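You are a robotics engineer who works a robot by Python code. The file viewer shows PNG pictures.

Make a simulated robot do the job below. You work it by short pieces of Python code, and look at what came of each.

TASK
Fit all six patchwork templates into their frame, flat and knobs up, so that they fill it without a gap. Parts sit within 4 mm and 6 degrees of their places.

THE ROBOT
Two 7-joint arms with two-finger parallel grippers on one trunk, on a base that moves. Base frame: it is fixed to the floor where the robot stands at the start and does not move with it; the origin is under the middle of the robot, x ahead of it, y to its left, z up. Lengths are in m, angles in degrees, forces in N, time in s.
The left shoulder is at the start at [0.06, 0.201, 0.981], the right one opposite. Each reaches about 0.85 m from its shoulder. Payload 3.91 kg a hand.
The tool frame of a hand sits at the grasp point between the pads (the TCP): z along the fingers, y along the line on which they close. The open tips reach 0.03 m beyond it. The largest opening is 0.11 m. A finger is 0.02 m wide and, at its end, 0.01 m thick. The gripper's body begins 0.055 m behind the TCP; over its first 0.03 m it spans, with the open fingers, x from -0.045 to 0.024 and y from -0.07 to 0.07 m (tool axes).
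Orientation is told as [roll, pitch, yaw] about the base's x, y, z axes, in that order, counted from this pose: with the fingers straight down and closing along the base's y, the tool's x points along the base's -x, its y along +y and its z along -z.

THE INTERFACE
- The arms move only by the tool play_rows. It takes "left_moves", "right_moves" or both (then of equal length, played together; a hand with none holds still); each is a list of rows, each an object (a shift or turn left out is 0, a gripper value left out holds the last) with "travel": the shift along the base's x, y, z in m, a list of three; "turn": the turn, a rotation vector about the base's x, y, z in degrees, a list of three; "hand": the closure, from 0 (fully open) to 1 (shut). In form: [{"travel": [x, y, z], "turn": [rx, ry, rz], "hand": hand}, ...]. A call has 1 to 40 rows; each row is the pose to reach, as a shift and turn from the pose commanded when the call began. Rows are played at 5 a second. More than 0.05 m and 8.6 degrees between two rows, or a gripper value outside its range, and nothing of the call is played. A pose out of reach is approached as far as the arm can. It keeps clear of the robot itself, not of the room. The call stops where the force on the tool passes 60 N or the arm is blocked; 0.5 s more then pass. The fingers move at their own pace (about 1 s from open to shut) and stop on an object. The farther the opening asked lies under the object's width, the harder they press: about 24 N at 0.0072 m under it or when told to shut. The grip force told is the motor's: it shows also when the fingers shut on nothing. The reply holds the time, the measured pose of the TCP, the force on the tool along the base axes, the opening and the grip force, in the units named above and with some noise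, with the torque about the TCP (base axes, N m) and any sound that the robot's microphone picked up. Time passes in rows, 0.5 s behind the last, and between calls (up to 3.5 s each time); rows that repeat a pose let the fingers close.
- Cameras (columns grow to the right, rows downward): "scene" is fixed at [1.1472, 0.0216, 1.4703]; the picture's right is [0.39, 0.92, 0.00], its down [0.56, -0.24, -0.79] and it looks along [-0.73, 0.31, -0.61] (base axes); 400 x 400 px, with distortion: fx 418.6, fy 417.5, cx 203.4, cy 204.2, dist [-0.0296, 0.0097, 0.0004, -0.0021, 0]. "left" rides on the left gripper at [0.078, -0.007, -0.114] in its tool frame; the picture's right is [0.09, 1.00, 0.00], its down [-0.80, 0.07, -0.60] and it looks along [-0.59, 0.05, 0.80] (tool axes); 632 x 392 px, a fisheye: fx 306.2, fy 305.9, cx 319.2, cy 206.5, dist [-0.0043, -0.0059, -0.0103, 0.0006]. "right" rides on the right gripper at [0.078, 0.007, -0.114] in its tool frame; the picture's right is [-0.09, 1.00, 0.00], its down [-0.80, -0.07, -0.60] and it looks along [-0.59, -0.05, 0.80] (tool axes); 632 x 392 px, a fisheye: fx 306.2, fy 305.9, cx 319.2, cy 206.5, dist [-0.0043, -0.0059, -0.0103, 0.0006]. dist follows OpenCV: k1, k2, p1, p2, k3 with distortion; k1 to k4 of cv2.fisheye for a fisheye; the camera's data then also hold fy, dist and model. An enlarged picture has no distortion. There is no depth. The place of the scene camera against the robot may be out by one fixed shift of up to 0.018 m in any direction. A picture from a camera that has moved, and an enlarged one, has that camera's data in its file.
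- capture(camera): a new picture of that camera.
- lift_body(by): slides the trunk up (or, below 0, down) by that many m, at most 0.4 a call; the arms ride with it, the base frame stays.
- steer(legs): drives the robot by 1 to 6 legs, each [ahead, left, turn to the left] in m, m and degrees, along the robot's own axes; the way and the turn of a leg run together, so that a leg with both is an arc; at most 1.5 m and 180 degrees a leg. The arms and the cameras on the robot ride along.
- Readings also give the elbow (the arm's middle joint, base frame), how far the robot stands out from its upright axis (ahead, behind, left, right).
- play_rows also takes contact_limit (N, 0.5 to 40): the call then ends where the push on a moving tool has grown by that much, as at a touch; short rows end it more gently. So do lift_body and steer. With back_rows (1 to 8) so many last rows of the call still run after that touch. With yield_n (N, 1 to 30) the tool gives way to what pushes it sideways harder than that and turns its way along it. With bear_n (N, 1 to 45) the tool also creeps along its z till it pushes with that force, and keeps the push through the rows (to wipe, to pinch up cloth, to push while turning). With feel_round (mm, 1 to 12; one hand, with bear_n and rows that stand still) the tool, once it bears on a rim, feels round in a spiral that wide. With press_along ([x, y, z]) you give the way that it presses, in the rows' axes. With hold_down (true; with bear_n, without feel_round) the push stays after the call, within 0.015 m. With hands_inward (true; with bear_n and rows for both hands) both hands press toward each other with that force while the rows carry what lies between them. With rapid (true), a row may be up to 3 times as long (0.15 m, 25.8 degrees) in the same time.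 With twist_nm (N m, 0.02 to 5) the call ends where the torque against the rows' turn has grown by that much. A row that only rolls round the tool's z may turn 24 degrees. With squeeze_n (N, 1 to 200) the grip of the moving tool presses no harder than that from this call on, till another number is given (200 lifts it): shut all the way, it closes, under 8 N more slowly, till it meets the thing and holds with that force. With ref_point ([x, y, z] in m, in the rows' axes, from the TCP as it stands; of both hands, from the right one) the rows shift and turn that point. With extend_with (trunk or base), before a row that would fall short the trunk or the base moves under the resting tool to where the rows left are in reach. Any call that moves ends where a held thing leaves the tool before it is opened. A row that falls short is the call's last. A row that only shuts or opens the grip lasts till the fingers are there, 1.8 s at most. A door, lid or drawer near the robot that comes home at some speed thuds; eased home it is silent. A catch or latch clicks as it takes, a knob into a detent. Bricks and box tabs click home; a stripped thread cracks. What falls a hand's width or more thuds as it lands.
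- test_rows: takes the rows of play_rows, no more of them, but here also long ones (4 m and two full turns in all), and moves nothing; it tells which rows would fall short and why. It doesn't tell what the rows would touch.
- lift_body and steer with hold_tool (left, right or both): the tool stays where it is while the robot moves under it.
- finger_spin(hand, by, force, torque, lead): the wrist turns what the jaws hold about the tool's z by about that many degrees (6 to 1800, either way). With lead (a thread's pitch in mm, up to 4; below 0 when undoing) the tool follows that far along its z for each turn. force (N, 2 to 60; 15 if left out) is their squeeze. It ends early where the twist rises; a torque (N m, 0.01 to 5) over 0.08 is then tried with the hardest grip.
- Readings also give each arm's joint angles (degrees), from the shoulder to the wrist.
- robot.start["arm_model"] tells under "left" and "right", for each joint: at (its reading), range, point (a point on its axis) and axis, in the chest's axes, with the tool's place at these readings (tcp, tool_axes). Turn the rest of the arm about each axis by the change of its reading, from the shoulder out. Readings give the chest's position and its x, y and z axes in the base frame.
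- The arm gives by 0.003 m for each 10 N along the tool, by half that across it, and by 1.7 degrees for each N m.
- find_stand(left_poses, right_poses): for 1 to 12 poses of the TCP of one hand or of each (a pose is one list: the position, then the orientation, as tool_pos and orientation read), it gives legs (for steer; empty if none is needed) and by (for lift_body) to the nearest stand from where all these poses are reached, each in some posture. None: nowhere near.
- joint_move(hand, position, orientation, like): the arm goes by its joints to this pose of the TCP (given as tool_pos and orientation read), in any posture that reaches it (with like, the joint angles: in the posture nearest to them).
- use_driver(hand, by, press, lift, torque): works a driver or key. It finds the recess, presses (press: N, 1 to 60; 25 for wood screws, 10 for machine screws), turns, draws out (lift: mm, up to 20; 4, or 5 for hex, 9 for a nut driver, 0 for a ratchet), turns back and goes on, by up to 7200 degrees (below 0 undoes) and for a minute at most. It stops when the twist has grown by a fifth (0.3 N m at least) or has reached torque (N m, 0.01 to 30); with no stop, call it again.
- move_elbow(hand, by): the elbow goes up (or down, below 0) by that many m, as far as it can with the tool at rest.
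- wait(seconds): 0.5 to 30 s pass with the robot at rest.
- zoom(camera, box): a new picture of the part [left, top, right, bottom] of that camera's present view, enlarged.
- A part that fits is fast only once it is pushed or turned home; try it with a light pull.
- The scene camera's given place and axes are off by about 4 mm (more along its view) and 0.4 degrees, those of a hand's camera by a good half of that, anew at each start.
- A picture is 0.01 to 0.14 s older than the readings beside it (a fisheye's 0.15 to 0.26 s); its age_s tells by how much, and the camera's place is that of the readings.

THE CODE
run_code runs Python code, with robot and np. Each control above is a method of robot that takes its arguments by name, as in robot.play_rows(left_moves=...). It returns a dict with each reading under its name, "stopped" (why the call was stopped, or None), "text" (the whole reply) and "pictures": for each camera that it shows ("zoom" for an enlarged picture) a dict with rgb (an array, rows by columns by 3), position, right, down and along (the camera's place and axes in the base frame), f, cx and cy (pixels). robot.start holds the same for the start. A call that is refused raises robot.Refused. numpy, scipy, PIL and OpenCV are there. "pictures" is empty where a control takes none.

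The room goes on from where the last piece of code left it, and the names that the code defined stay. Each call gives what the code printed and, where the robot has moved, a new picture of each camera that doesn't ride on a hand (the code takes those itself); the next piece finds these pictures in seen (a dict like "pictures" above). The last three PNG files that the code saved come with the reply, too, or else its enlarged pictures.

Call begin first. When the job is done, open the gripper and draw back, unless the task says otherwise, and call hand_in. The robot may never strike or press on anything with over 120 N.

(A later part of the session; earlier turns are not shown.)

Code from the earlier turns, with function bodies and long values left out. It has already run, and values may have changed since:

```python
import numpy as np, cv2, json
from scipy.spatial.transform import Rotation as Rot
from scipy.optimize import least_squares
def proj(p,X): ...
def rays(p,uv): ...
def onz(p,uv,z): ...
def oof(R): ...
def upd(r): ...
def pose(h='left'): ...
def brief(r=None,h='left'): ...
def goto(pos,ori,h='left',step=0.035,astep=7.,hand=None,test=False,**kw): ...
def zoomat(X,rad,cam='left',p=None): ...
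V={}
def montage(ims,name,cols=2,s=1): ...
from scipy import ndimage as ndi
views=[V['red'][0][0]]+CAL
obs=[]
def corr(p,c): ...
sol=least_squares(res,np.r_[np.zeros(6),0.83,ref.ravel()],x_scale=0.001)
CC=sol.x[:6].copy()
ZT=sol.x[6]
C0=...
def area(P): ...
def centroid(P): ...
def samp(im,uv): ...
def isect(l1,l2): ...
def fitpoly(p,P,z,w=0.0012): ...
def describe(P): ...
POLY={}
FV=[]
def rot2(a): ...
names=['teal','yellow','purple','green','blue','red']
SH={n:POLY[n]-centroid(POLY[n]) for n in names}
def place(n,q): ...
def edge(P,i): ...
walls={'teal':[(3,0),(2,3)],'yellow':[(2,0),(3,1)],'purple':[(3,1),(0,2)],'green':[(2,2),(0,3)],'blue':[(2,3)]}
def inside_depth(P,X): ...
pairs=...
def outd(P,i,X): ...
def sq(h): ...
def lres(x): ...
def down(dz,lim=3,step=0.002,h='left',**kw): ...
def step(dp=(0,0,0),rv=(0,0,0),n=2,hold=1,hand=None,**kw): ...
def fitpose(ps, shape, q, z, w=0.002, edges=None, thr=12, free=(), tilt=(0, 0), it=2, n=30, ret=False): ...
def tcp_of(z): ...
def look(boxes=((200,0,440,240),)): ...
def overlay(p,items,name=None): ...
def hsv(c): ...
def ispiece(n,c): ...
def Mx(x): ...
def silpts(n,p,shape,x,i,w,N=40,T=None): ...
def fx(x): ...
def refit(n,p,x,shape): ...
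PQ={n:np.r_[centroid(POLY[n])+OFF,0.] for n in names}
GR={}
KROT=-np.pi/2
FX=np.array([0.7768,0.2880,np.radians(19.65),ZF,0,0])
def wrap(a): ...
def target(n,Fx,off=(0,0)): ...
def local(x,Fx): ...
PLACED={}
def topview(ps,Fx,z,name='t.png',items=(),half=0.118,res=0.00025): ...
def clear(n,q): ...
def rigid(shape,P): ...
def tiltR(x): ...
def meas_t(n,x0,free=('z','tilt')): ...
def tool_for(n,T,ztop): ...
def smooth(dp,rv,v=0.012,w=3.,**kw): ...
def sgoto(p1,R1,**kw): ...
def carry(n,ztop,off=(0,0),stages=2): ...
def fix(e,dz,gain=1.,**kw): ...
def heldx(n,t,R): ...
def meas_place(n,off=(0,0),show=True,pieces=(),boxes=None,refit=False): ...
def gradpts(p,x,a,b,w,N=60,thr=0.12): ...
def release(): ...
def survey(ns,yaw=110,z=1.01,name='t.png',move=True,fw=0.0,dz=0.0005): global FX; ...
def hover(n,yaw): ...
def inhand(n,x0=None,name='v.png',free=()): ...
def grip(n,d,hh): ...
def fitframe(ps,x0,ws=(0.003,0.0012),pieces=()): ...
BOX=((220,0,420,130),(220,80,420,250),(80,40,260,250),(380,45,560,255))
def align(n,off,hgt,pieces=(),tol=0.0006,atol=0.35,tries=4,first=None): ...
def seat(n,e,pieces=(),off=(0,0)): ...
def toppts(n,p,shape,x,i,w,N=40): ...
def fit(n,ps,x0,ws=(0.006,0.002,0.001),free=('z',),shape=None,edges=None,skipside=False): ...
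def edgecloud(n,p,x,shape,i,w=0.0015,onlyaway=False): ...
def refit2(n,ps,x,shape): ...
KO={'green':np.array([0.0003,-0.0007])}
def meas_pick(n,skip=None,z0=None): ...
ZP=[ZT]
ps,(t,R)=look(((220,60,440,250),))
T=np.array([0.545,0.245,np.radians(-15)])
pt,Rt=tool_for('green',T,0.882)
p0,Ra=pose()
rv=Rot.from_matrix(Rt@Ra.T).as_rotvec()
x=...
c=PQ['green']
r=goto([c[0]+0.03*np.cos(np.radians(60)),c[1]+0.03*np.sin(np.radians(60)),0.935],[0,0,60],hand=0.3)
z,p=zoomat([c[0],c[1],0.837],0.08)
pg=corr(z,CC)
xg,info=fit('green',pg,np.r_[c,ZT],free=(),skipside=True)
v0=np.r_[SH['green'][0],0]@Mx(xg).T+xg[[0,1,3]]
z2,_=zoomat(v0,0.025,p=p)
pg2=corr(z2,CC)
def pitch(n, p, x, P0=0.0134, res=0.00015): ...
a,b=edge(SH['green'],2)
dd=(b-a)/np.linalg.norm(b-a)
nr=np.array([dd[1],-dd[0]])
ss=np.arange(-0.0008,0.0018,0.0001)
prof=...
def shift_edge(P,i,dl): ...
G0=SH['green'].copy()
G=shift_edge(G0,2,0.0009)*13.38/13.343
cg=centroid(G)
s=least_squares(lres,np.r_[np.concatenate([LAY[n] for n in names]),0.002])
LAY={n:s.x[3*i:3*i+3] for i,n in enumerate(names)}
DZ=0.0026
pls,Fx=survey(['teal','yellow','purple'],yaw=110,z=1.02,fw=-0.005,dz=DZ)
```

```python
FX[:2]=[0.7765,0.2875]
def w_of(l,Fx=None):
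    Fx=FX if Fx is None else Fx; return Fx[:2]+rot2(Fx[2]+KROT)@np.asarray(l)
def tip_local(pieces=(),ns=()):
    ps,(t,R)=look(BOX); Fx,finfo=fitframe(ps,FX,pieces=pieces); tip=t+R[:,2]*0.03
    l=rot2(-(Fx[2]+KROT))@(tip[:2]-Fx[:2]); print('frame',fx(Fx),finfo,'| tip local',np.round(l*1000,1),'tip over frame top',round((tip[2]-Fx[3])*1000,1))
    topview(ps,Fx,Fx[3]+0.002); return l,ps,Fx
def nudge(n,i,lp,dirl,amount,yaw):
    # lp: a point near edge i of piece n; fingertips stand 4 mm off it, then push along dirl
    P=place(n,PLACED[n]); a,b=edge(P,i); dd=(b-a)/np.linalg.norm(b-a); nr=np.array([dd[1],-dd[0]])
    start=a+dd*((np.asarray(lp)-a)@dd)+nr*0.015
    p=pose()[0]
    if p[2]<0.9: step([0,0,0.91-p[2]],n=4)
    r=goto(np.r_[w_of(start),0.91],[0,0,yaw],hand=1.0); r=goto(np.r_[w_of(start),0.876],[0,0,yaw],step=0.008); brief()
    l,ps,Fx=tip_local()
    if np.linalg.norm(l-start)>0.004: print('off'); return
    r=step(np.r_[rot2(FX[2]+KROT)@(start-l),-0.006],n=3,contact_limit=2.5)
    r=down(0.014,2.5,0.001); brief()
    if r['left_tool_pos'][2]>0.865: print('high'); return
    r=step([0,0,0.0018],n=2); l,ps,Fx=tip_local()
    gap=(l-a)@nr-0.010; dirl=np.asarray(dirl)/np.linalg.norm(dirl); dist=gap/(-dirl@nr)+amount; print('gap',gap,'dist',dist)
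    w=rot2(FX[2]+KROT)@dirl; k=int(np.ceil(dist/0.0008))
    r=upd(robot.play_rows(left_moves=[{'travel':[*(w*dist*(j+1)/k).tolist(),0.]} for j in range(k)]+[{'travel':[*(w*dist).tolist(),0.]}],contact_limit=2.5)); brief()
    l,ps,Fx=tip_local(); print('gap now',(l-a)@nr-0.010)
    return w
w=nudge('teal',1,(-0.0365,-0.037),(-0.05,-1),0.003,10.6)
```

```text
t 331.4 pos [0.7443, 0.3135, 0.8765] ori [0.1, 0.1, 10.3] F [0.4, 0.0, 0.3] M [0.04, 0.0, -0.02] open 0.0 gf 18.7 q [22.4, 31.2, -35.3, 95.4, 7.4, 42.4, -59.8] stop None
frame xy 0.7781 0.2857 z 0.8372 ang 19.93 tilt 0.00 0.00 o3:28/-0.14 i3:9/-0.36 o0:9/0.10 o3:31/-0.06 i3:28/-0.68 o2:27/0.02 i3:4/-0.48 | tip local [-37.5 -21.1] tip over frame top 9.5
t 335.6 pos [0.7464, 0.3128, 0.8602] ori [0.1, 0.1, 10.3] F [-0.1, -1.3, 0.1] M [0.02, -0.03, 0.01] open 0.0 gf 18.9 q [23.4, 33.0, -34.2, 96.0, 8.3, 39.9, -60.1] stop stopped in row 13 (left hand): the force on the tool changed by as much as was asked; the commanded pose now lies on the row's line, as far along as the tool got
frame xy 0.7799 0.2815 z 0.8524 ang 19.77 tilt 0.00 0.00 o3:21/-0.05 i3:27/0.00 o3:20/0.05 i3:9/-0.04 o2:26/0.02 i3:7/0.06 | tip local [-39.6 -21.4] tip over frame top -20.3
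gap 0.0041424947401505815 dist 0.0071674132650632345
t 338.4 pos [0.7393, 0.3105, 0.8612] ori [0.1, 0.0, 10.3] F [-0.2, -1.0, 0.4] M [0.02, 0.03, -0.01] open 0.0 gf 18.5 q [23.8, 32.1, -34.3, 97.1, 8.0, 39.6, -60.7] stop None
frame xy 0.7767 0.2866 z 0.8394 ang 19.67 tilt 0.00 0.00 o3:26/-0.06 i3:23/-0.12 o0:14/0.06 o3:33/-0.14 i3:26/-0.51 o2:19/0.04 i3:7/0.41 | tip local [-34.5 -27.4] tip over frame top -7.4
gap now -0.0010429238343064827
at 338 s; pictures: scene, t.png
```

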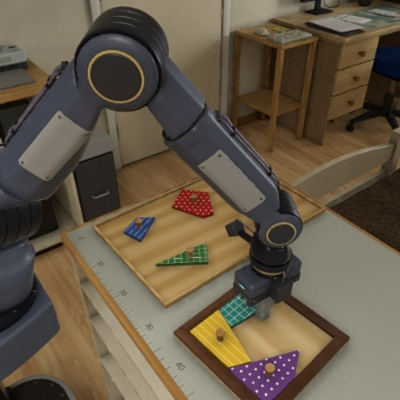

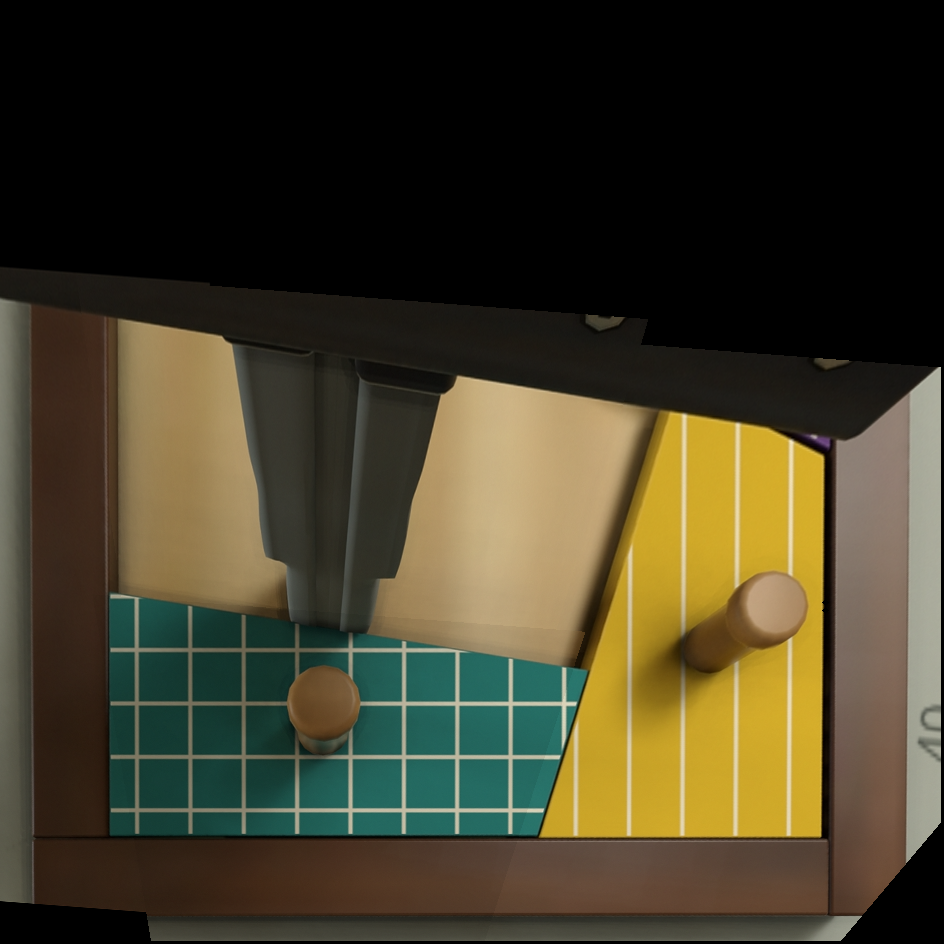

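```python
r=step(np.r_[w*0.0008,0],n=2,contact_limit=2); brief()
r=step(np.r_[-w*0.004,0.001],n=2); r=step([0,0,0.04],n=6); brief()
w=nudge('yellow',1,(0.038,-0.026),(1,-0.15),0.0025,92.8)
```

```text
t 339.2 pos [0.7385, 0.3086, 0.8614] ori [0.1, 0.0, 10.3] F [1.8, -0.5, 0.8] M [0.04, -0.04, -0.01] open 0.0 gf 18.6 q [23.8, 32.1, -34.2, 97.3, 8.1, 39.3, -60.8] stop None
t 341.7 pos [0.7418, 0.3096, 0.9036] ori [0.1, 0.1, 10.3] F [-0.4, 0.0, 0.1] M [-0.03, 0.03, -0.01] open 0.0 gf 18.6 q [20.0, 27.2, -36.4, 96.2, 4.8, 45.3, -57.9] stop None
t 346.6 pos [0.7645, 0.2587, 0.8754] ori [0.0, -0.1, 92.8] F [0.0, 0.0, 0.0] M [0.01, 0.01, -0.01] open 0.0 gf 18.7 q [1.3, 35.4, -55.0, 104.6, 23.4, 39.6, 15.3] stop None
frame xy 0.7776 0.2853 z 0.8368 ang 19.78 tilt 0.00 0.00 o0:24/-0.17 i2:32/-0.08 o0:34/-0.04 o1:14/0.06 i2:18/-0.14 o3:50/0.00 i2:10/-0.04 | tip local [ 21.2 -22.3] tip over frame top 8.7
t 350.7 pos [0.7658, 0.2582, 0.8606] ori [0.0, 0.0, 92.8] F [-0.3, -0.3, 0.5] M [0.0, -0.04, 0.01] open 0.0 gf 18.7 q [3.5, 37.2, -52.8, 104.7, 25.0, 37.4, 14.4] stop stopped in row 13 (left hand): the force on the tool changed by as much as was asked; the commanded pose now lies on the row's line, as far along as the tool got
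frame xy 0.7762 0.2866 z 0.8397 ang 19.79 tilt 0.00 0.00 o0:24/-0.18 i2:30/-0.07 o0:34/-0.03 o1:11/0.05 i2:20/-0.11 o3:44/0.01 i2:11/-0.04 | tip local [ 24.3 -20.4] tip over frame top -8.1
gap 0.004281085543612392 dist 0.0068268952157476415
t 353.8 pos [0.7662, 0.2524, 0.8615] ori [0.0, -0.2, 92.8] F [0.7, 1.4, 0.2] M [0.09, 0.0, -0.01] open 0.0 gf 18.8 q [2.2, 36.7, -53.2, 105.9, 24.7, 36.8, 15.0] stop stopped in row 9 (left hand): the force on the tool changed by as much as was asked; the commanded pose now lies on the row's line, as far along as the tool got
frame xy 0.7772 0.2861 z 0.8405 ang 19.76 tilt 0.00 0.00 o0:26/-0.25 i2:33/-0.10 i2:4/-0.16 o0:34/-0.06 o1:11/0.07 i2:25/-0.12 o3:45/0.01 i2:11/-0.04 | tip local [ 29.2 -22.4] tip over frame top -7.8
gap now -0.0009643278749856109
at 354 s; pictures: scene, t.png
```

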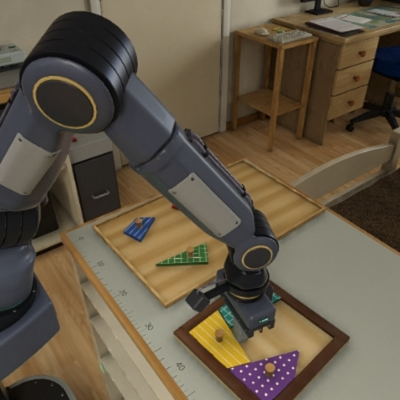

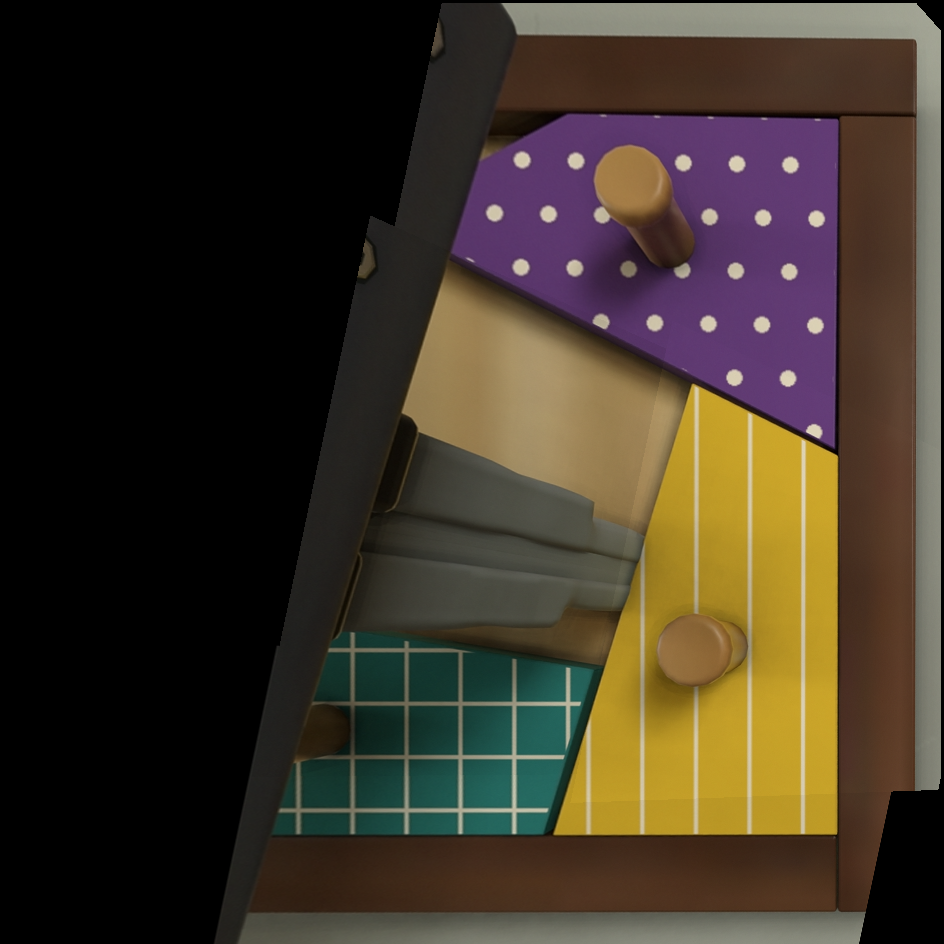

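```python
r=step(np.r_[-w*0.004,0.001],n=2); r=step([0,0,0.05],n=7); r=step(n=1,hold=4,hand=0.0)
pls,Fx=survey(['teal','yellow','purple'],yaw=110,z=1.02,fw=-0.005,dz=DZ)
for n in ['green','blue','red']: print(n,clear(n,LAY[n]))
PQ['green']=np.r_[xg[:2]+rot2(xg[2])@cg,xg[2]]
d,hh,ps,x=hover('green',161)
print(pitch('green',ps[0],x))
```

```text
frame xy 0.7765 0.2883 z 0.8397 ang 19.65 tilt 0.26 0.33 1:23/0.06 2:36/-0.02 1:37/-0.00 2:30/-0.06 3:40/0.02 0:32/-0.05 3:35/0.01
teal off mm [-0.07 -0.35] deg 0.03 1t:29/0.00 2:36/-0.00 3:35/0.02 1t:12/-0.01 3:12/0.01
yellow off mm [ 1.18 -0.45] deg -0.02 0t:33/0.01 1:14/-0.02 3:7/-0.04 1:10/0.01 2:6/-0.04 0t:19/0.03 1:34/0.04 2:35/0.04 3:40/0.02
purple off mm [ 0.86 -0.02] deg -0.5 1:35/0.07 2:16/0.19 0:39/0.00 1:37/0.07 2:37/0.07 3:40/0.14 2:4/0.09 3:4/0.26
teal {'wall': 0.59, 'yellow': 2.67}
yellow {'wall': -0.28, 'teal': 2.67, 'purple': 1.29}
purple {'wall': -0.22, 'yellow': 1.29}
green {'wall': 0.89, 'purple': 1.35}
blue {'wall': 1.03, 'teal': 1.63}
red {'wall': 27.93, 'teal': 1.75, 'yellow': 2.55, 'purple': 1.8}
t 366.0 pos [0.5427, 0.2449, 0.8993] ori [-0.2, 0.0, 161.1] F [1.1, -0.9, 0.9] M [0.01, -0.02, 0.01] open 0.0354 gf 0.1 q [14.7, 19.4, -72.7, 119.7, 27.9, 36.6, 43.8] stop None
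green xy 0.5426 0.2445 z 0.8342 ang -14.89 tilt 0.00 0.00 0:23/0.00 1:26/-0.01 2b:40/0.00 | knob-tcp mm [0.19 0.68] in tool [-0.04 -0.71] tcp above top 64.7
[(13.34, -6.16, 0.05), (13.43, 6.6, -0.08)]
at 366 s; pictures: scene, t.png, v.png
```

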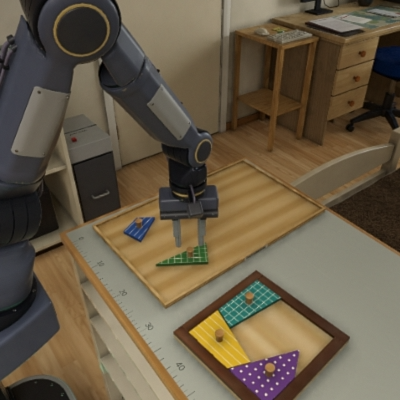

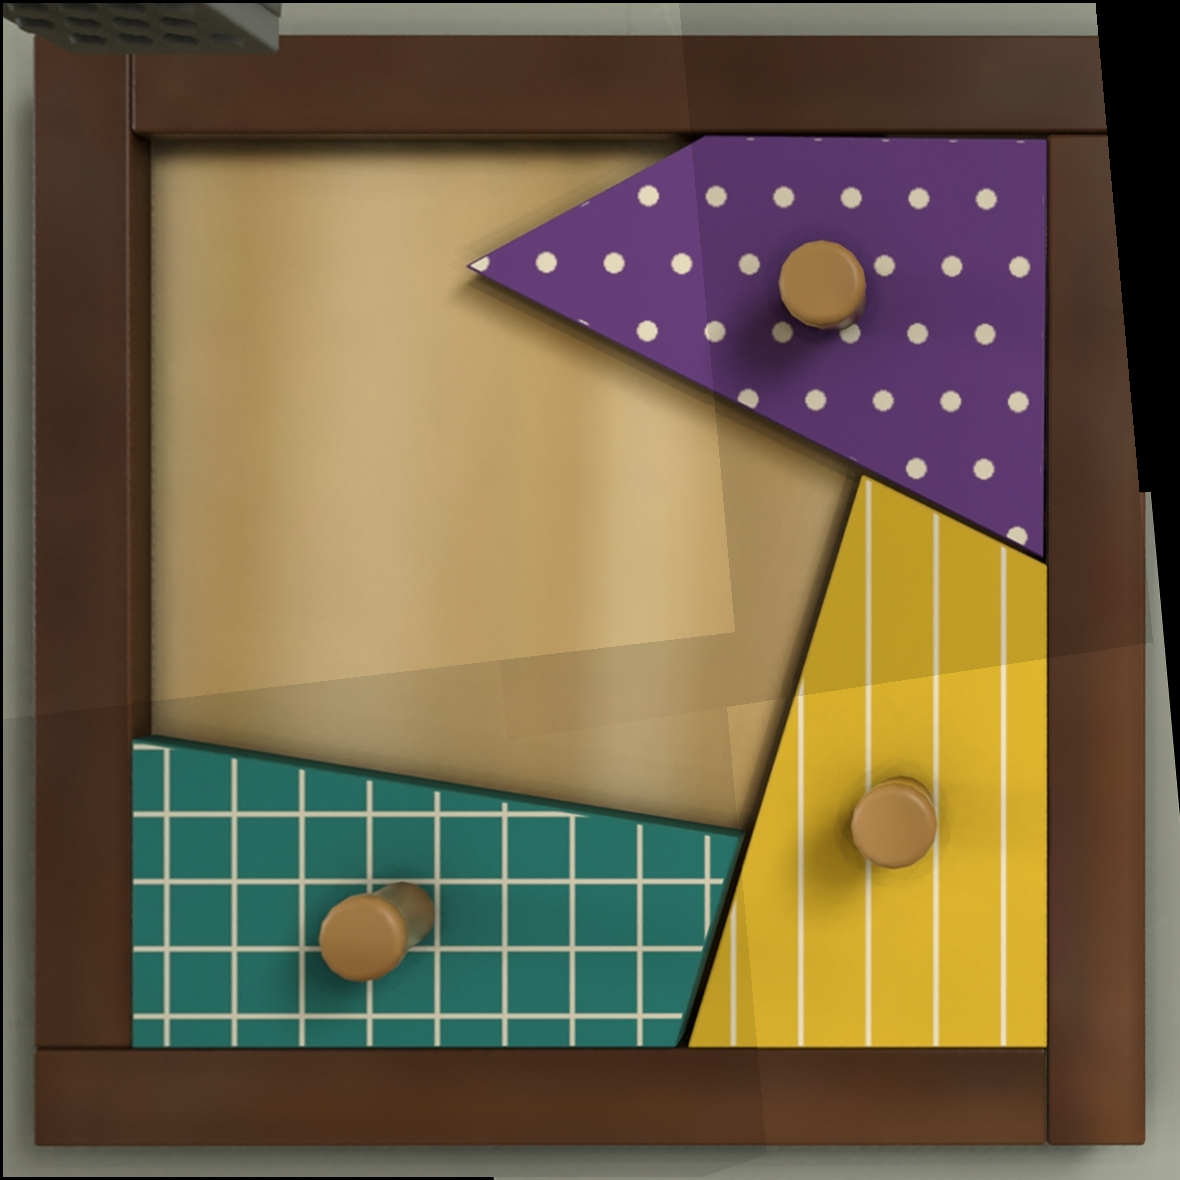

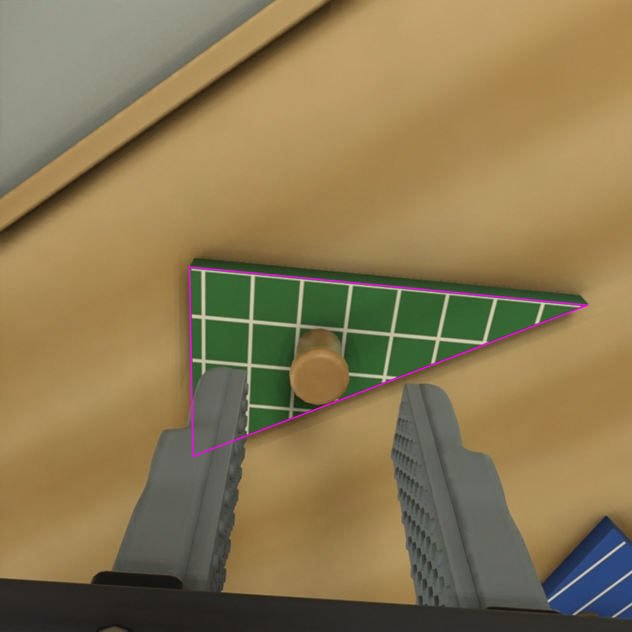

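```python
nv=len(views)
def res2(x):
    c=x[:6]; zt=x[6]; pv=x[7:7+6*nv].reshape(nv,6); pts=x[7+6*nv:].reshape(-1,2); out=[]
    for k,(z,(d,j)) in enumerate(zip(views,obs)):
        e=(onz(corr(z,c+pv[k]),d,zt)[:,:2]-pts[j]).ravel()/0.00004; out.append(e)
    out.append((pv[:,:3]/0.0005).ravel()); out.append((pv[:,3:]/np.radians(0.1)).ravel()); out.append(c[:3]/0.003)
    return np.concatenate(out)
s2=least_squares(res2,np.r_[CC,ZT,np.zeros(6*nv),sol.x[7:]],x_scale=0.001,loss='soft_l1')
print(s2.x[:3]*1000,np.degrees(s2.x[3:6]),s2.x[6],np.sqrt(np.mean(s2.fun**2)))
pv=s2.x[7:7+6*nv].reshape(nv,6); print(pv[:,:3].std(0)*1000,np.degrees(pv[:,3:].std(0)))
pts=s2.x[7+6*nv:].reshape(-1,2); dd=np.linalg.norm(pts[:,None]-pts[None],axis=2); print('dot pitch',np.median(dd[(dd>0.012)&(dd<0.0142)]))
for nm,c in (('old',CC),('new',s2.x[:6])):
    for z,p in FV:
        x_,info=fit('frame',corr(z,c),FX,ws=(0.004,0.0015),skipside=True,free=('z','tilt')); print(nm,fx(x_))
```

```text
[-1.5487 -1.5877  0.4477] [ 0.0203  0.1958 -0.1533] 0.8367677612125811 0.2171247806540708
[0.2427 0.306  0.563 ] [0.037  0.0545 0.0601]
dot pitch 0.013254515783840046
old xy 0.7769 0.2873 z 0.8380 ang 19.64 tilt 0.05 -0.30
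old xy 0.7767 0.2887 z 0.8372 ang 19.61 tilt 0.32 -0.29
old xy 0.7769 0.2871 z 0.8388 ang 19.60 tilt 0.14 0.30
old xy 0.7765 0.2883 z 0.8377 ang 19.61 tilt 0.06 0.65
new xy 0.7769 0.2873 z 0.8357 ang 19.43 tilt -0.19 0.08
new xy 0.7768 0.2889 z 0.8347 ang 19.41 tilt -0.12 -0.19
new xy 0.7770 0.2871 z 0.8363 ang 19.39 tilt -0.24 0.06
new xy 0.7763 0.2884 z 0.8352 ang 19.41 tilt -0.05 0.21
at 366 s; pictures: none, as the robot has not moved
```

```python
CCold=CC.copy(); CC=s2.x[:6].copy(); SHold=dict(SH)
for n in names:
    p=corr(V[n][0][0],CC); P=onz(p,C0[n],0.8355)[:,:2]
    if area(P)<0: P=P[::-1]
    P=fitpoly(p,P,0.8355)[0]; c=centroid(P); SH[n]=P-c
    pt_=pitch(n,p,np.r_[c,0,0.8355,0,0]); good=[v[0] for v in pt_ if 13.1<v[0]<13.6]; sc=13.38/np.mean(good)
    if n=='green': P=shift_edge(P,2,0.00095)
    SH[n]=(P-centroid(P))*sc; print(n,pt_,round(sc,4),describe(SH[n])[0],'old',describe(SHold[n])[0])
s=least_squares(lres,np.r_[np.concatenate([LAY[n] for n in names]),0.002])
LAY={n:s.x[3*i:3*i+3] for i,n in enumerate(names)}; print('gap',s.x[18],'max',np.abs(s.fun).max())
FX[2]=np.radians(19.45); FX[3]=0.8358
step(n=1,hold=3,hand=0.0)
for yaw in (200,110):
    pls,Fx=survey(['teal','yellow','purple'],yaw=yaw,z=1.02,fw=-0.005,dz=DZ)
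    for n in PLACED:
        x_,info=fit(n,pls,np.r_[PLACED[n],DZ],ws=(0.001,),free=('z',),skipside=True); print('   z free',n,np.round((x_[:2]-LAY[n][:2])*1000,2),round(x_[3]*1000,2))
```

```text
teal [(13.329, -6.48, 0.16), (13.301, 6.43, -0.19)] 1.0049 [ 43.5 121.6  61.2 107.2] old [ 43.5 121.6  61.  107.2]
yellow [(13.334, -6.51, 0.23)] 1.0034 [ 40.8 118.7  71.2  95.2] old [ 40.9 118.9  71.1  95.3]
purple [(0.0, 3.38, 0.0), (13.327, 6.57, -0.28)] 1.004 [ 67.5  54.  127.8  82.4] old [ 67.5  53.9 127.6  82.5]
green [(13.274, -5.56, 0.25), (13.279, -6.15, -0.23)] 1.0078 [ 60.9 125.5 109.7] old [ 60.8 125.1 109.4]
blue [(13.338, -6.44, 0.28)] 1.0031 [86.  42.8 55.1 52.7] old [86.2 42.8 55.1 52.9]
red [(11.954, 5.98, 0.22), (13.277, -6.52, -0.25)] 1.0078 [28.9 86.6 67.9 74.7 87. ] old [28.9 86.7 67.8 74.6 87.1]
gap 0.0014376309450540822 max 0.3065682971462138
frame xy 0.7756 0.2872 z 0.8362 ang 19.47 tilt -0.13 0.17 2:8/-0.04 0:35/0.03 1:36/0.05 2:21/-0.16 3:37/0.01 0:40/-0.07 3:33/0.05
teal off mm [-0.53  0.21] deg 0.05 0:9/0.05 1t:28/-0.04 2:35/0.10 3:35/-0.07 0:33/0.10 1t:10/-0.05 3:9/-0.01
yellow off mm [0.48 0.02] deg -0.03 0t:33/0.01 1t:14/-0.03 3:11/-0.02 0t:33/0.01 1t:35/-0.01 2:35/0.05 3:40/-0.03
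purple off mm [0.23 0.49] deg -0.41 1t:29/0.05 2:14/0.09 0:38/0.11 1t:30/0.02 2:35/0.12 3:40/0.08 2:14/0.18 3:13/0.07
teal {'wall': 0.39, 'yellow': 2.46}
yellow {'wall': 0.44, 'teal': 2.46, 'purple': 1.46}
purple {'wall': 0.4, 'yellow': 1.46}
   z free teal [-0.5   0.37] 2.9
   z free yellow [0.45 0.05] 2.7
   z free purple [0.06 0.52] 3.36
frame xy 0.7759 0.2862 z 0.8350 ang 19.57 tilt -0.17 0.04 1:22/0.05 2:36/-0.02 0:3/-0.01 1:39/-0.00 2:31/-0.05 3:40/0.05 0:35/-0.05 3:36/-0.01
teal off mm [-0.06 -0.38] deg 0.08 1t:29/-0.05 2:35/-0.00 3:35/-0.01 0t:3/0.30 1t:13/0.03 3:13/-0.05
yellow off mm [ 1.16 -0.57] deg 0.0 0:38/-0.03 1:14/0.04 3:7/-0.01 1:8/0.03 2:5/-0.04 0:26/0.03 1:35/0.02 2:35/0.01 3:40/0.04
purple off mm [ 0.82 -0.05] deg -0.47 1:33/0.05 2t:14/0.20 0:39/0.07 1:37/0.09 2t:35/0.19 3:40/0.14 2t:5/0.19 3:5/0.21
teal {'wall': 0.48, 'yellow': 2.7}
yellow {'wall': -0.22, 'teal': 2.7, 'purple': 1.41}
purple {'wall': -0.12, 'yellow': 1.41}
   z free teal [-0.12 -0.4 ] 2.51
   z free yellow [ 1.17 -0.57] 2.66
   z free purple [ 0.96 -0.33] 3.75
at 377 s; pictures: scene, t.png
```

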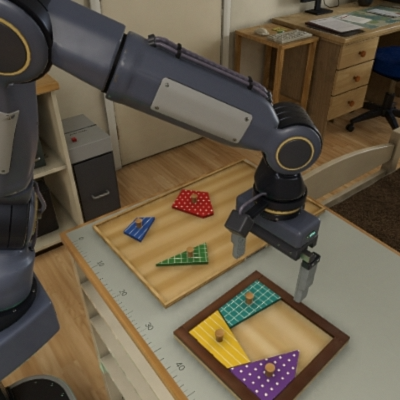

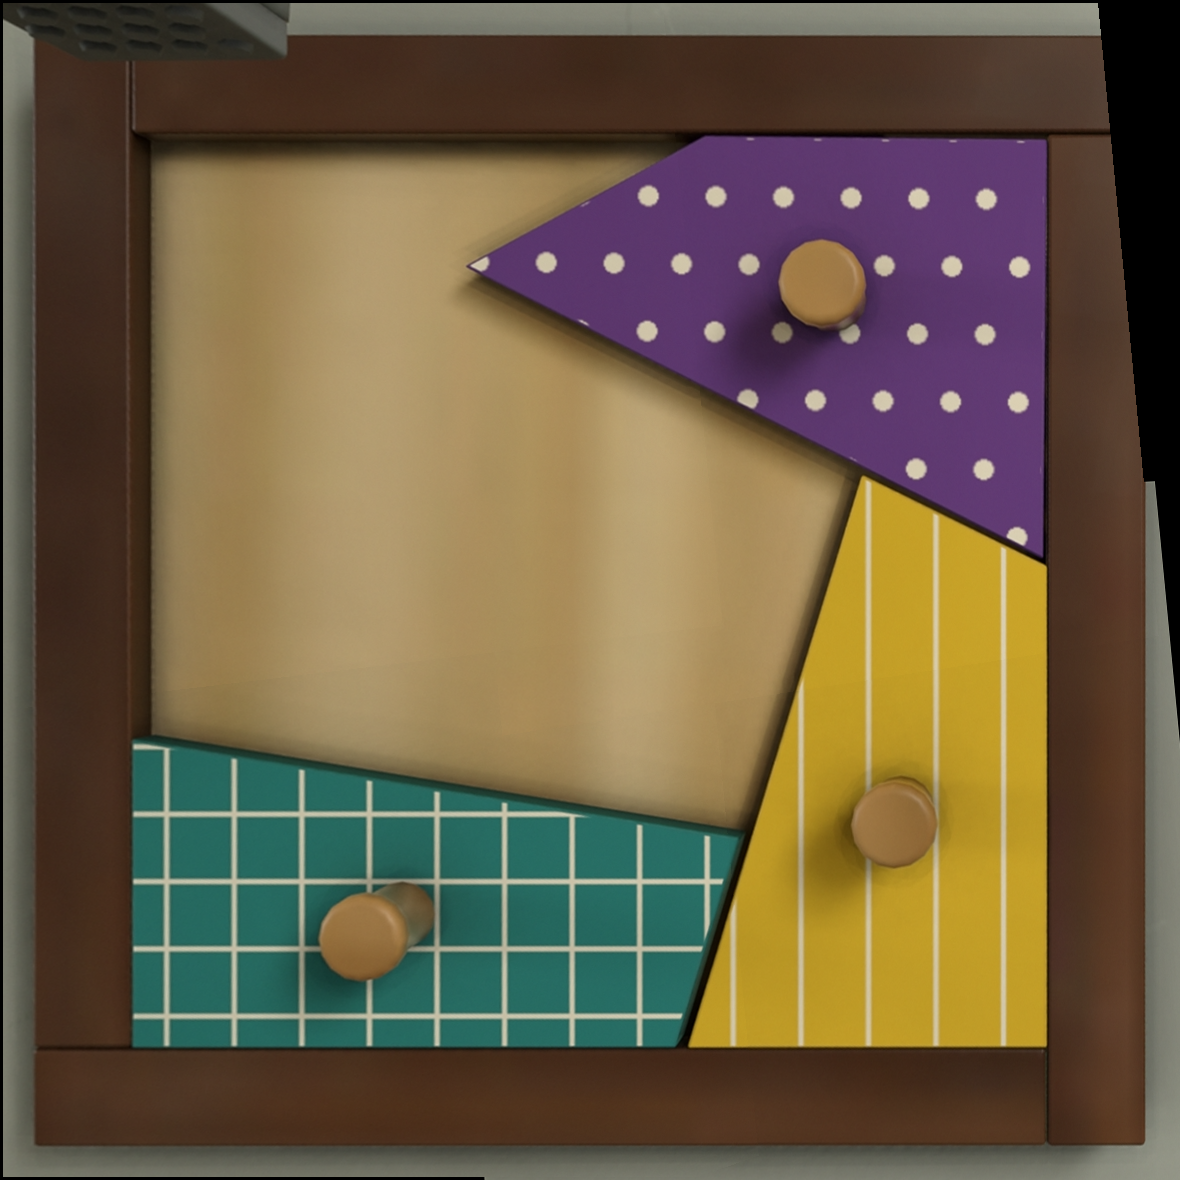

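```python
SH={n:SH[n]*1.0092 for n in names}; DZ=0.; PITCH=13.38*1.0092
def lres(x,hh=0.0906):
    Ps={n:place(n,x[3*i:3*i+3]) for i,n in enumerate(names)}; r=[]
    for a,i,b,j in pairs: r+=list(outd(Ps[a],i,edge(Ps[b],j))-x[18])
    for n in walls:
        for e,w in walls[n]: r+=list(outd(sq(hh),w,edge(Ps[n],e)))
    return np.array(r)*1000
s=least_squares(lres,np.r_[np.concatenate([LAY[n] for n in names]),0.002])
LAY={n:s.x[3*i:3*i+3] for i,n in enumerate(names)}; print('gap',s.x[18],'max',np.abs(s.fun).max())
SV={}
for yaw in (110,200,20):
    pls,Fx=survey(['teal','yellow','purple'],yaw=yaw,z=1.02,fw=-0.005,dz=DZ,move=yaw!=110); SV[yaw]=(pls,dict(PLACED))
    for n in PLACED:
        x_,info=fit(n,pls,np.r_[PLACED[n],DZ],ws=(0.001,),free=('z',),skipside=True); P=place(n,PLACED[n]); print('   z free',n,round(x_[3]*1000,2),'extent',np.round(P.min(0)*1000,2),np.round(P.max(0)*1000,2))
PLACED={n:np.mean([SV[y][1][n] for y in SV],0) for n in PLACED}
for n in ['green','blue','red']: print(n,clear(n,LAY[n]))
```

```text
gap 0.0011750148199858633 max 0.2724552477671117
frame xy 0.7759 0.2862 z 0.8350 ang 19.57 tilt -0.17 0.05 1:22/0.05 2:36/-0.02 0:3/-0.01 1:39/-0.00 2:30/-0.06 3:40/0.04 0:35/-0.05 3:36/-0.01
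teal off mm [-0.96 -0.68] deg 0.08 1t:30/-0.06 2:35/-0.01 3:35/-0.02 1t:13/0.01 3:13/-0.07
yellow off mm [ 0.61 -0.82] deg -0.02 0:39/-0.05 1:14/0.03 3:7/-0.01 1:7/0.01 2:5/-0.07 0:26/0.02 1:36/0.01 2:35/-0.02 3:40/0.03
purple off mm [0.29 0.03] deg -0.49 1:33/0.05 2t:14/0.18 0:39/0.07 1:37/0.08 2t:35/0.18 3:40/0.13 2t:5/0.18 3:5/0.19
teal {'wall': -0.7, 'yellow': 2.67}
yellow {'wall': -0.47, 'teal': 2.67, 'purple': 1.39}
purple {'wall': -0.19, 'yellow': 1.39}
   z free teal -0.38 extent [-91.7  -91.39] [ 29.47 -29.63]
   z free yellow -0.07 extent [ 19.41 -91.47] [91.29 23.15]
   z free purple 1.04 extent [-24.84   6.95] [91.19 90.8 ]
frame xy 0.7750 0.2874 z 0.8355 ang 19.36 tilt -0.11 0.21 2:23/-0.08 0:35/0.03 1:36/0.06 2:19/-0.12 3:38/0.02 0:41/-0.06 3:32/0.05
teal off mm [-0.63 -0.85] deg 0.07 0:12/0.05 1t:29/-0.09 2:35/0.07 3:35/-0.09 0:34/0.07 1t:10/-0.08 3:9/-0.08
yellow off mm [ 0.71 -0.95] deg -0.05 0t:32/-0.00 1t:15/0.00 3:11/-0.03 0t:34/-0.03 1t:35/-0.02 2:35/-0.01 3:40/-0.01
purple off mm [ 0.47 -0.13] deg -0.4 1t:30/0.03 2:15/0.11 0:38/0.12 1t:30/0.04 2:35/0.11 3:40/0.08 2:14/0.22 3:13/0.07
teal {'wall': -0.55, 'yellow': 2.43}
yellow {'wall': -0.58, 'teal': 2.43, 'purple': 1.48}
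purple {'wall': -0.32, 'yellow': 1.48}
   z free teal 0.11 extent [-91.37 -91.55] [ 29.8  -29.79]
   z free yellow -0.08 extent [ 19.5  -91.58] [91.41 23.03]
   z free purple 0.79 extent [-24.67   6.84] [91.32 90.6 ]
frame xy 0.7779 0.2860 z 0.8353 ang 19.50 tilt -0.02 -0.05 1:36/-0.01 0:32/-0.01 1:37/0.01 3:36/0.01 0:33/0.02 3:38/-0.02
teal off mm [-0.55 -0.65] deg 0.04 0:10/0.03 1t:31/-0.11 2:36/0.09 3:36/-0.06 0:31/0.11 1t:12/0.02 3:14/-0.12
yellow off mm [ 0.86 -0.78] deg -0.05 0:34/-0.04 1t:12/0.02 3:8/-0.09 0:7/0.11 1t:32/0.01 2:35/-0.01 3:40/0.04
purple off mm [0.51 0.08] deg -0.49 1:36/0.06 2t:14/0.17 0:38/0.05 1:36/0.06 2t:35/0.10 3:40/0.13
teal {'wall': -0.33, 'yellow': 2.49}
yellow {'wall': -0.56, 'teal': 2.49, 'purple': 1.38}
purple {'wall': -0.41, 'yellow': 1.38}
   z free teal 0.21 extent [-91.27 -91.33] [ 29.89 -29.56]
   z free yellow -0.04 extent [ 19.65 -91.42] [91.56 23.19]
   z free purple 0.87 extent [-24.62   6.99] [91.41 90.85]
green {'wall': 0.31, 'purple': 0.82}
blue {'wall': 0.43, 'teal': 1.92}
red {'wall': 27.42, 'teal': 1.88, 'yellow': 2.01, 'purple': 1.31}
at 384 s; pictures: scene, t.png
```

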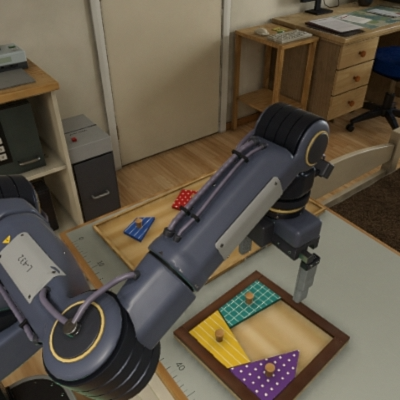

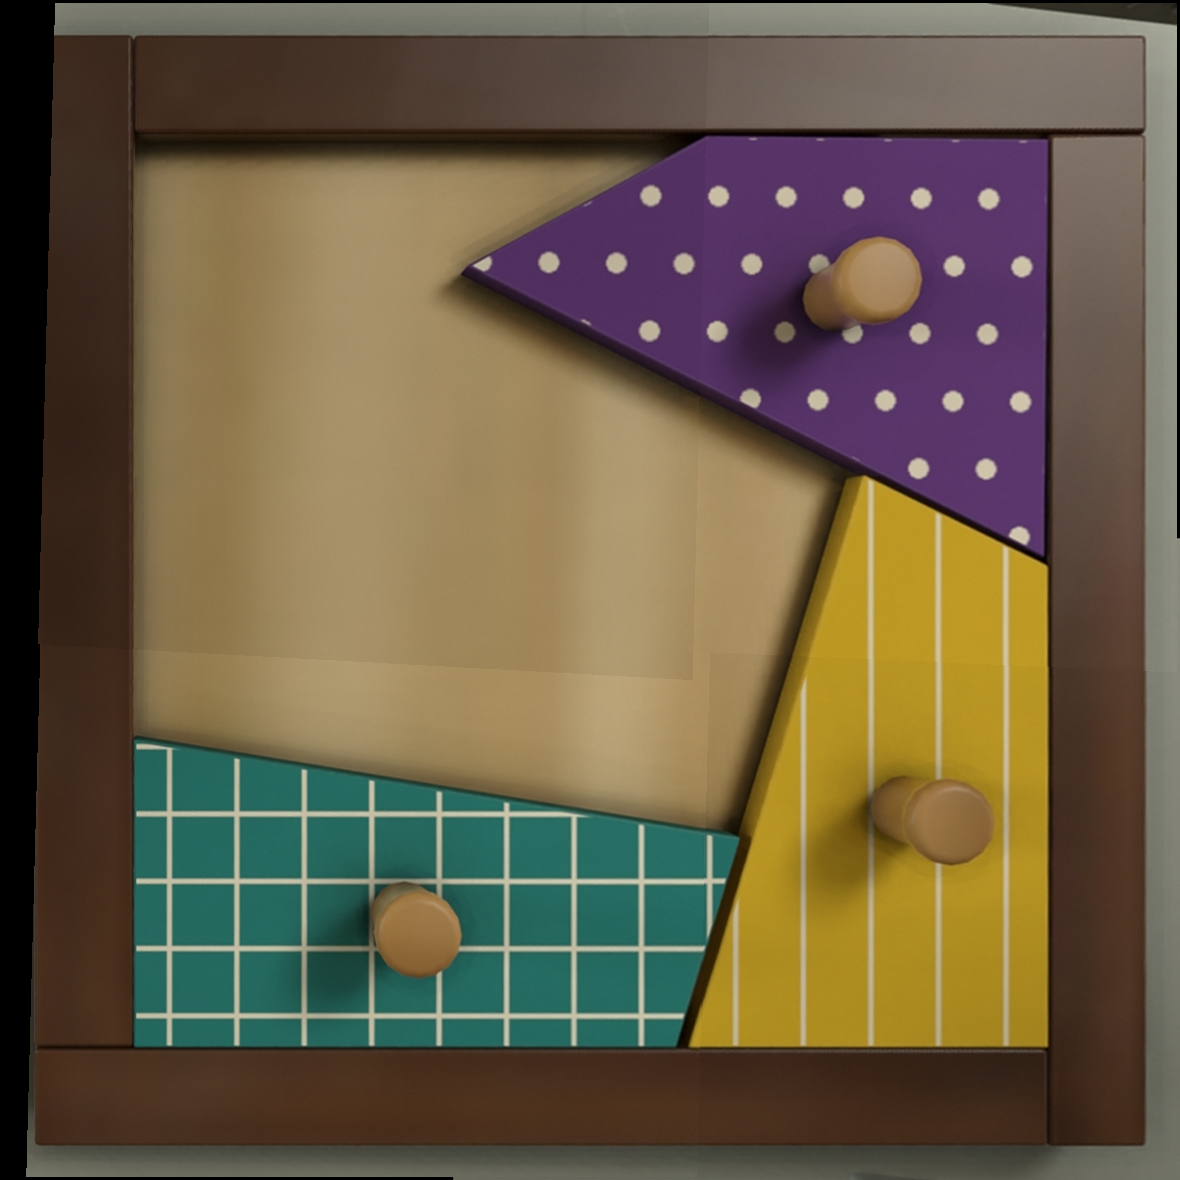

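```python
HI=0.09145
def clear(n,q):
    P=place(n,q); out={'L':HI+P[:,0].min(),'R':HI-P[:,0].max(),'B':HI+P[:,1].min(),'T':HI-P[:,1].max()}
    for m,qm in PLACED.items():
        if m==n: continue
        Pm=place(m,qm); out[m]=max(max(outd(P,i,Pm).min() for i in range(len(P))),max(outd(Pm,i,P).min() for i in range(len(Pm))))
    return {k:round(float(v)*1000,2) for k,v in out.items() if v<0.008}
def fitframe(ps,x0,ws=(0.003,0.0012),pieces=()):
    x=x0.copy(); O=sq(0.111); I=sq(0.0915)[::-1]
    for w in ws:
        data=[]
        for p in ps:
            c=(Mx(x).T@(np.asarray(p['position'])-x[[0,1,3]]))[:2]
            for nm,sh in (('o',O),('i',I)):
                for i in range(4):
                    if outd(sh,i,[c])[0]>0.002: continue
                    uv=silpts('frame',p,O,x,i,w,60,T=0.)[0] if nm=='o' else gradpts(p,x,*edge(I,i),w)
                    if len(uv)>=4: data.append((p,sh,i,rays(p,uv),nm,0.))
            for m in pieces:
                P=place(m,PLACED[m])@rot2(KROT).T
                for i in range(len(P)):
                    if m=='green' and i==2: continue
                    if outd(P,i,[c])[0]>0:
                        if w>0.002: continue
                        uv=toppts(m,p,P,x,i,w,30)
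                    else: uv=silpts(m,p,P,x,i,w,30)[0]
                    if len(uv)>=4: data.append((p,P,i,rays(p,uv),m[:2],0.))
        def rs(v):
            y=x.copy(); y[:4]=v; Rm=Mx(y); out=[]
            for p,sh,i,d,nm,zz in data:
                c=Rm.T@(np.asarray(p['position'])-y[[0,1,3]]); dl=d@Rm; X=c+dl*((zz-c[2])/dl[:,2])[:,None]
                out.append(outd(sh,i,X[:,:2])*1000)
            out.append((v-x0[:4])*np.array([100,100,100,150]))
            return np.concatenate(out)
        s=least_squares(rs,x[:4],loss='soft_l1',f_scale=0.2,x_scale=0.001)
        s=least_squares(rs,s.x,loss='cauchy',f_scale=0.25,x_scale=0.001); x[:4]=s.x
    info=[]; k=0
    for p,sh,i,d,nm,zz in data:
        e=s.fun[k:k+len(d)]; k+=len(d); info.append('%s%d:%d/%.2f'%(nm,i,(np.abs(e-np.median(e))<0.2).sum(),np.median(e)))
    return x,' '.join(info)
def bestpose(n,extra=None):
    from scipy.optimize import minimize
    def f(v):
        q=LAY[n]+v*[0.001,0.001,np.radians(1)]; P=place(n,q); g=[HI+P[:,0].min(),HI-P[:,0].max(),HI+P[:,1].min(),HI-P[:,1].max()]
        for m,qm in PLACED.items():
            if m!=n:
                Pm=place(m,qm); g.append(max(max(outd(P,i,Pm).min() for i in range(len(P))),max(outd(Pm,i,P).min() for i in range(len(Pm)))))
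        return np.log(np.exp(-np.array(g)*1000/0.1).sum())*0.1+0.01*v@v
    v=minimize(f,np.zeros(3),method='Nelder-Mead',options={'initial_simplex':np.r_[np.zeros((1,3)),np.eye(3)*0.3]}).x
    return v,clear(n,LAY[n]+v*[0.001,0.001,np.radians(1)])
print(bestpose('green'))
FX[:4]=[0.7763,0.2868,np.radians(19.48),0.8366]; ZP[0]=0.8345
def grip2(n,d,hh):
    by=pose()[1][:2,1]*GY
    r=step(np.r_[d+by,-(hh-0.043)],n=6,contact_limit=5,hand=0.78)
    if r['stopped']: brief(); return False
    d,hh,ps,x=meas_pick(n)
    if np.linalg.norm(d)>0.004: return False
    r=step(np.r_[d+by,-(hh-0.036)],n=4,contact_limit=4)
    d,hh,ps,x=meas_pick(n)
    if np.linalg.norm(d+by)>0.0008: step(np.r_[d+by,0],contact_limit=4)
    r=down(0.009,2.5,0.0008); brief()
    d,hh,ps,x=meas_pick(n)
    if not r['stopped'] or np.linalg.norm(d+by)>0.002: return False
    r=step(n=1,hold=6,hand=1.0); brief()
    return 0.012<r['left_opening']<0.017
GY=0.0
p=pose()[0]; goto([0.62,0.27,0.97],[0,0,100]); r=upd(robot.move_elbow(hand='left',by=0.15)); brief()
d,hh,ps,x=hover('green',161); print(pitch('green',ps[0],x))
if grip2('green',d,hh):
    d,hh,ps,x=meas_pick('green'); print(pitch('green',ps[0],x),PITCH)
```

```text
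(array([ 0.0615, -0.0219,  0.024 ]), {'L': 0.85, 'T': 0.8, 'purple': 0.78})
t 385.7 pos [0.7735, 0.2865, 1.0204] ori [-0.1, 0.1, -76.3] F [-0.3, -0.4, 0.3] M [0.0, 0.02, 0.02] open 0.1099 gf 0.2 q [1.9, 84.2, -135.5, 90.9, 84.1, 115.1, 172.4] stop None
t 392.1 pos [0.5429, 0.2443, 0.8995] ori [-0.2, -0.1, 161.0] F [0.1, -0.1, -0.9] M [-0.01, -0.02, -0.01] open 0.0357 gf 0.1 q [9.8, 50.3, -98.6, 119.8, 65.4, 61.8, 13.6] stop None
green xy 0.5406 0.2466 z 0.8301 ang -14.97 tilt 0.00 0.00 0:24/-0.00 1:23/0.02 2b:40/-0.00 | knob-tcp mm [-1.78  2.04] in tool [-2.34 -1.35] tcp above top 68.9
[(13.495, -6.24, -0.07), (13.495, 6.58, -0.04)]
green xy 0.5404 0.2473 z 0.8300 ang -15.11 tilt 0.00 0.00 0:26/-0.00 1:18/0.02 2b:40/-0.00 | knob-tcp mm [ 0.1  -0.92] in tool [0.39 0.84] tcp above top 41.9
green xy 0.5399 0.2466 z 0.8328 ang -15.10 tilt 0.00 0.00 0:31/-0.00 1:17/0.00 2b:40/-0.00 | knob-tcp mm [ 0.39 -0.07] in tool [ 0.39 -0.06] tcp above top 35.0
t 396.9 pos [0.5405, 0.2464, 0.8642] ori [-0.1, -0.2, 161.0] F [-0.2, 0.1, 2.0] M [-0.05, 0.06, 0.04] open 0.0244 gf 0.5 q [15.3, 52.8, -90.7, 120.0, 71.7, 58.1, 10.1] stop stopped in row 7 (left hand): the force on the tool changed by as much as was asked; the commanded pose now lies on the row's line, as far along as the tool got
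green xy 0.5408 0.2465 z 0.8330 ang -14.96 tilt 0.00 0.00 0:31/0.01 1:17/0.01 2b:40/-0.00 | knob-tcp mm [0.03 0.47] in tool [-0.12 -0.45] tcp above top 31.0
t 398.6 pos [0.5408, 0.2461, 0.8646] ori [-0.1, -0.2, 161.0] F [-0.5, 0.3, -0.5] M [-0.06, 0.0, -0.02] open 0.0143 gf 23.6 q [15.1, 52.8, -90.9, 120.0, 71.6, 58.1, 10.2] stop None
green xy 0.5405 0.2458 z 0.8332 ang -14.92 tilt 0.00 0.00 0:36/0.00 1:16/0.01 2b:40/-0.00 | knob-tcp mm [-0.45  0.09] in tool [-0.46  0.06] tcp above top 31.2
[(13.515, -6.23, 0.12), (13.552, 6.58, -0.0)] 13.503096000000003
at 399 s; pictures: scene, v.png
```

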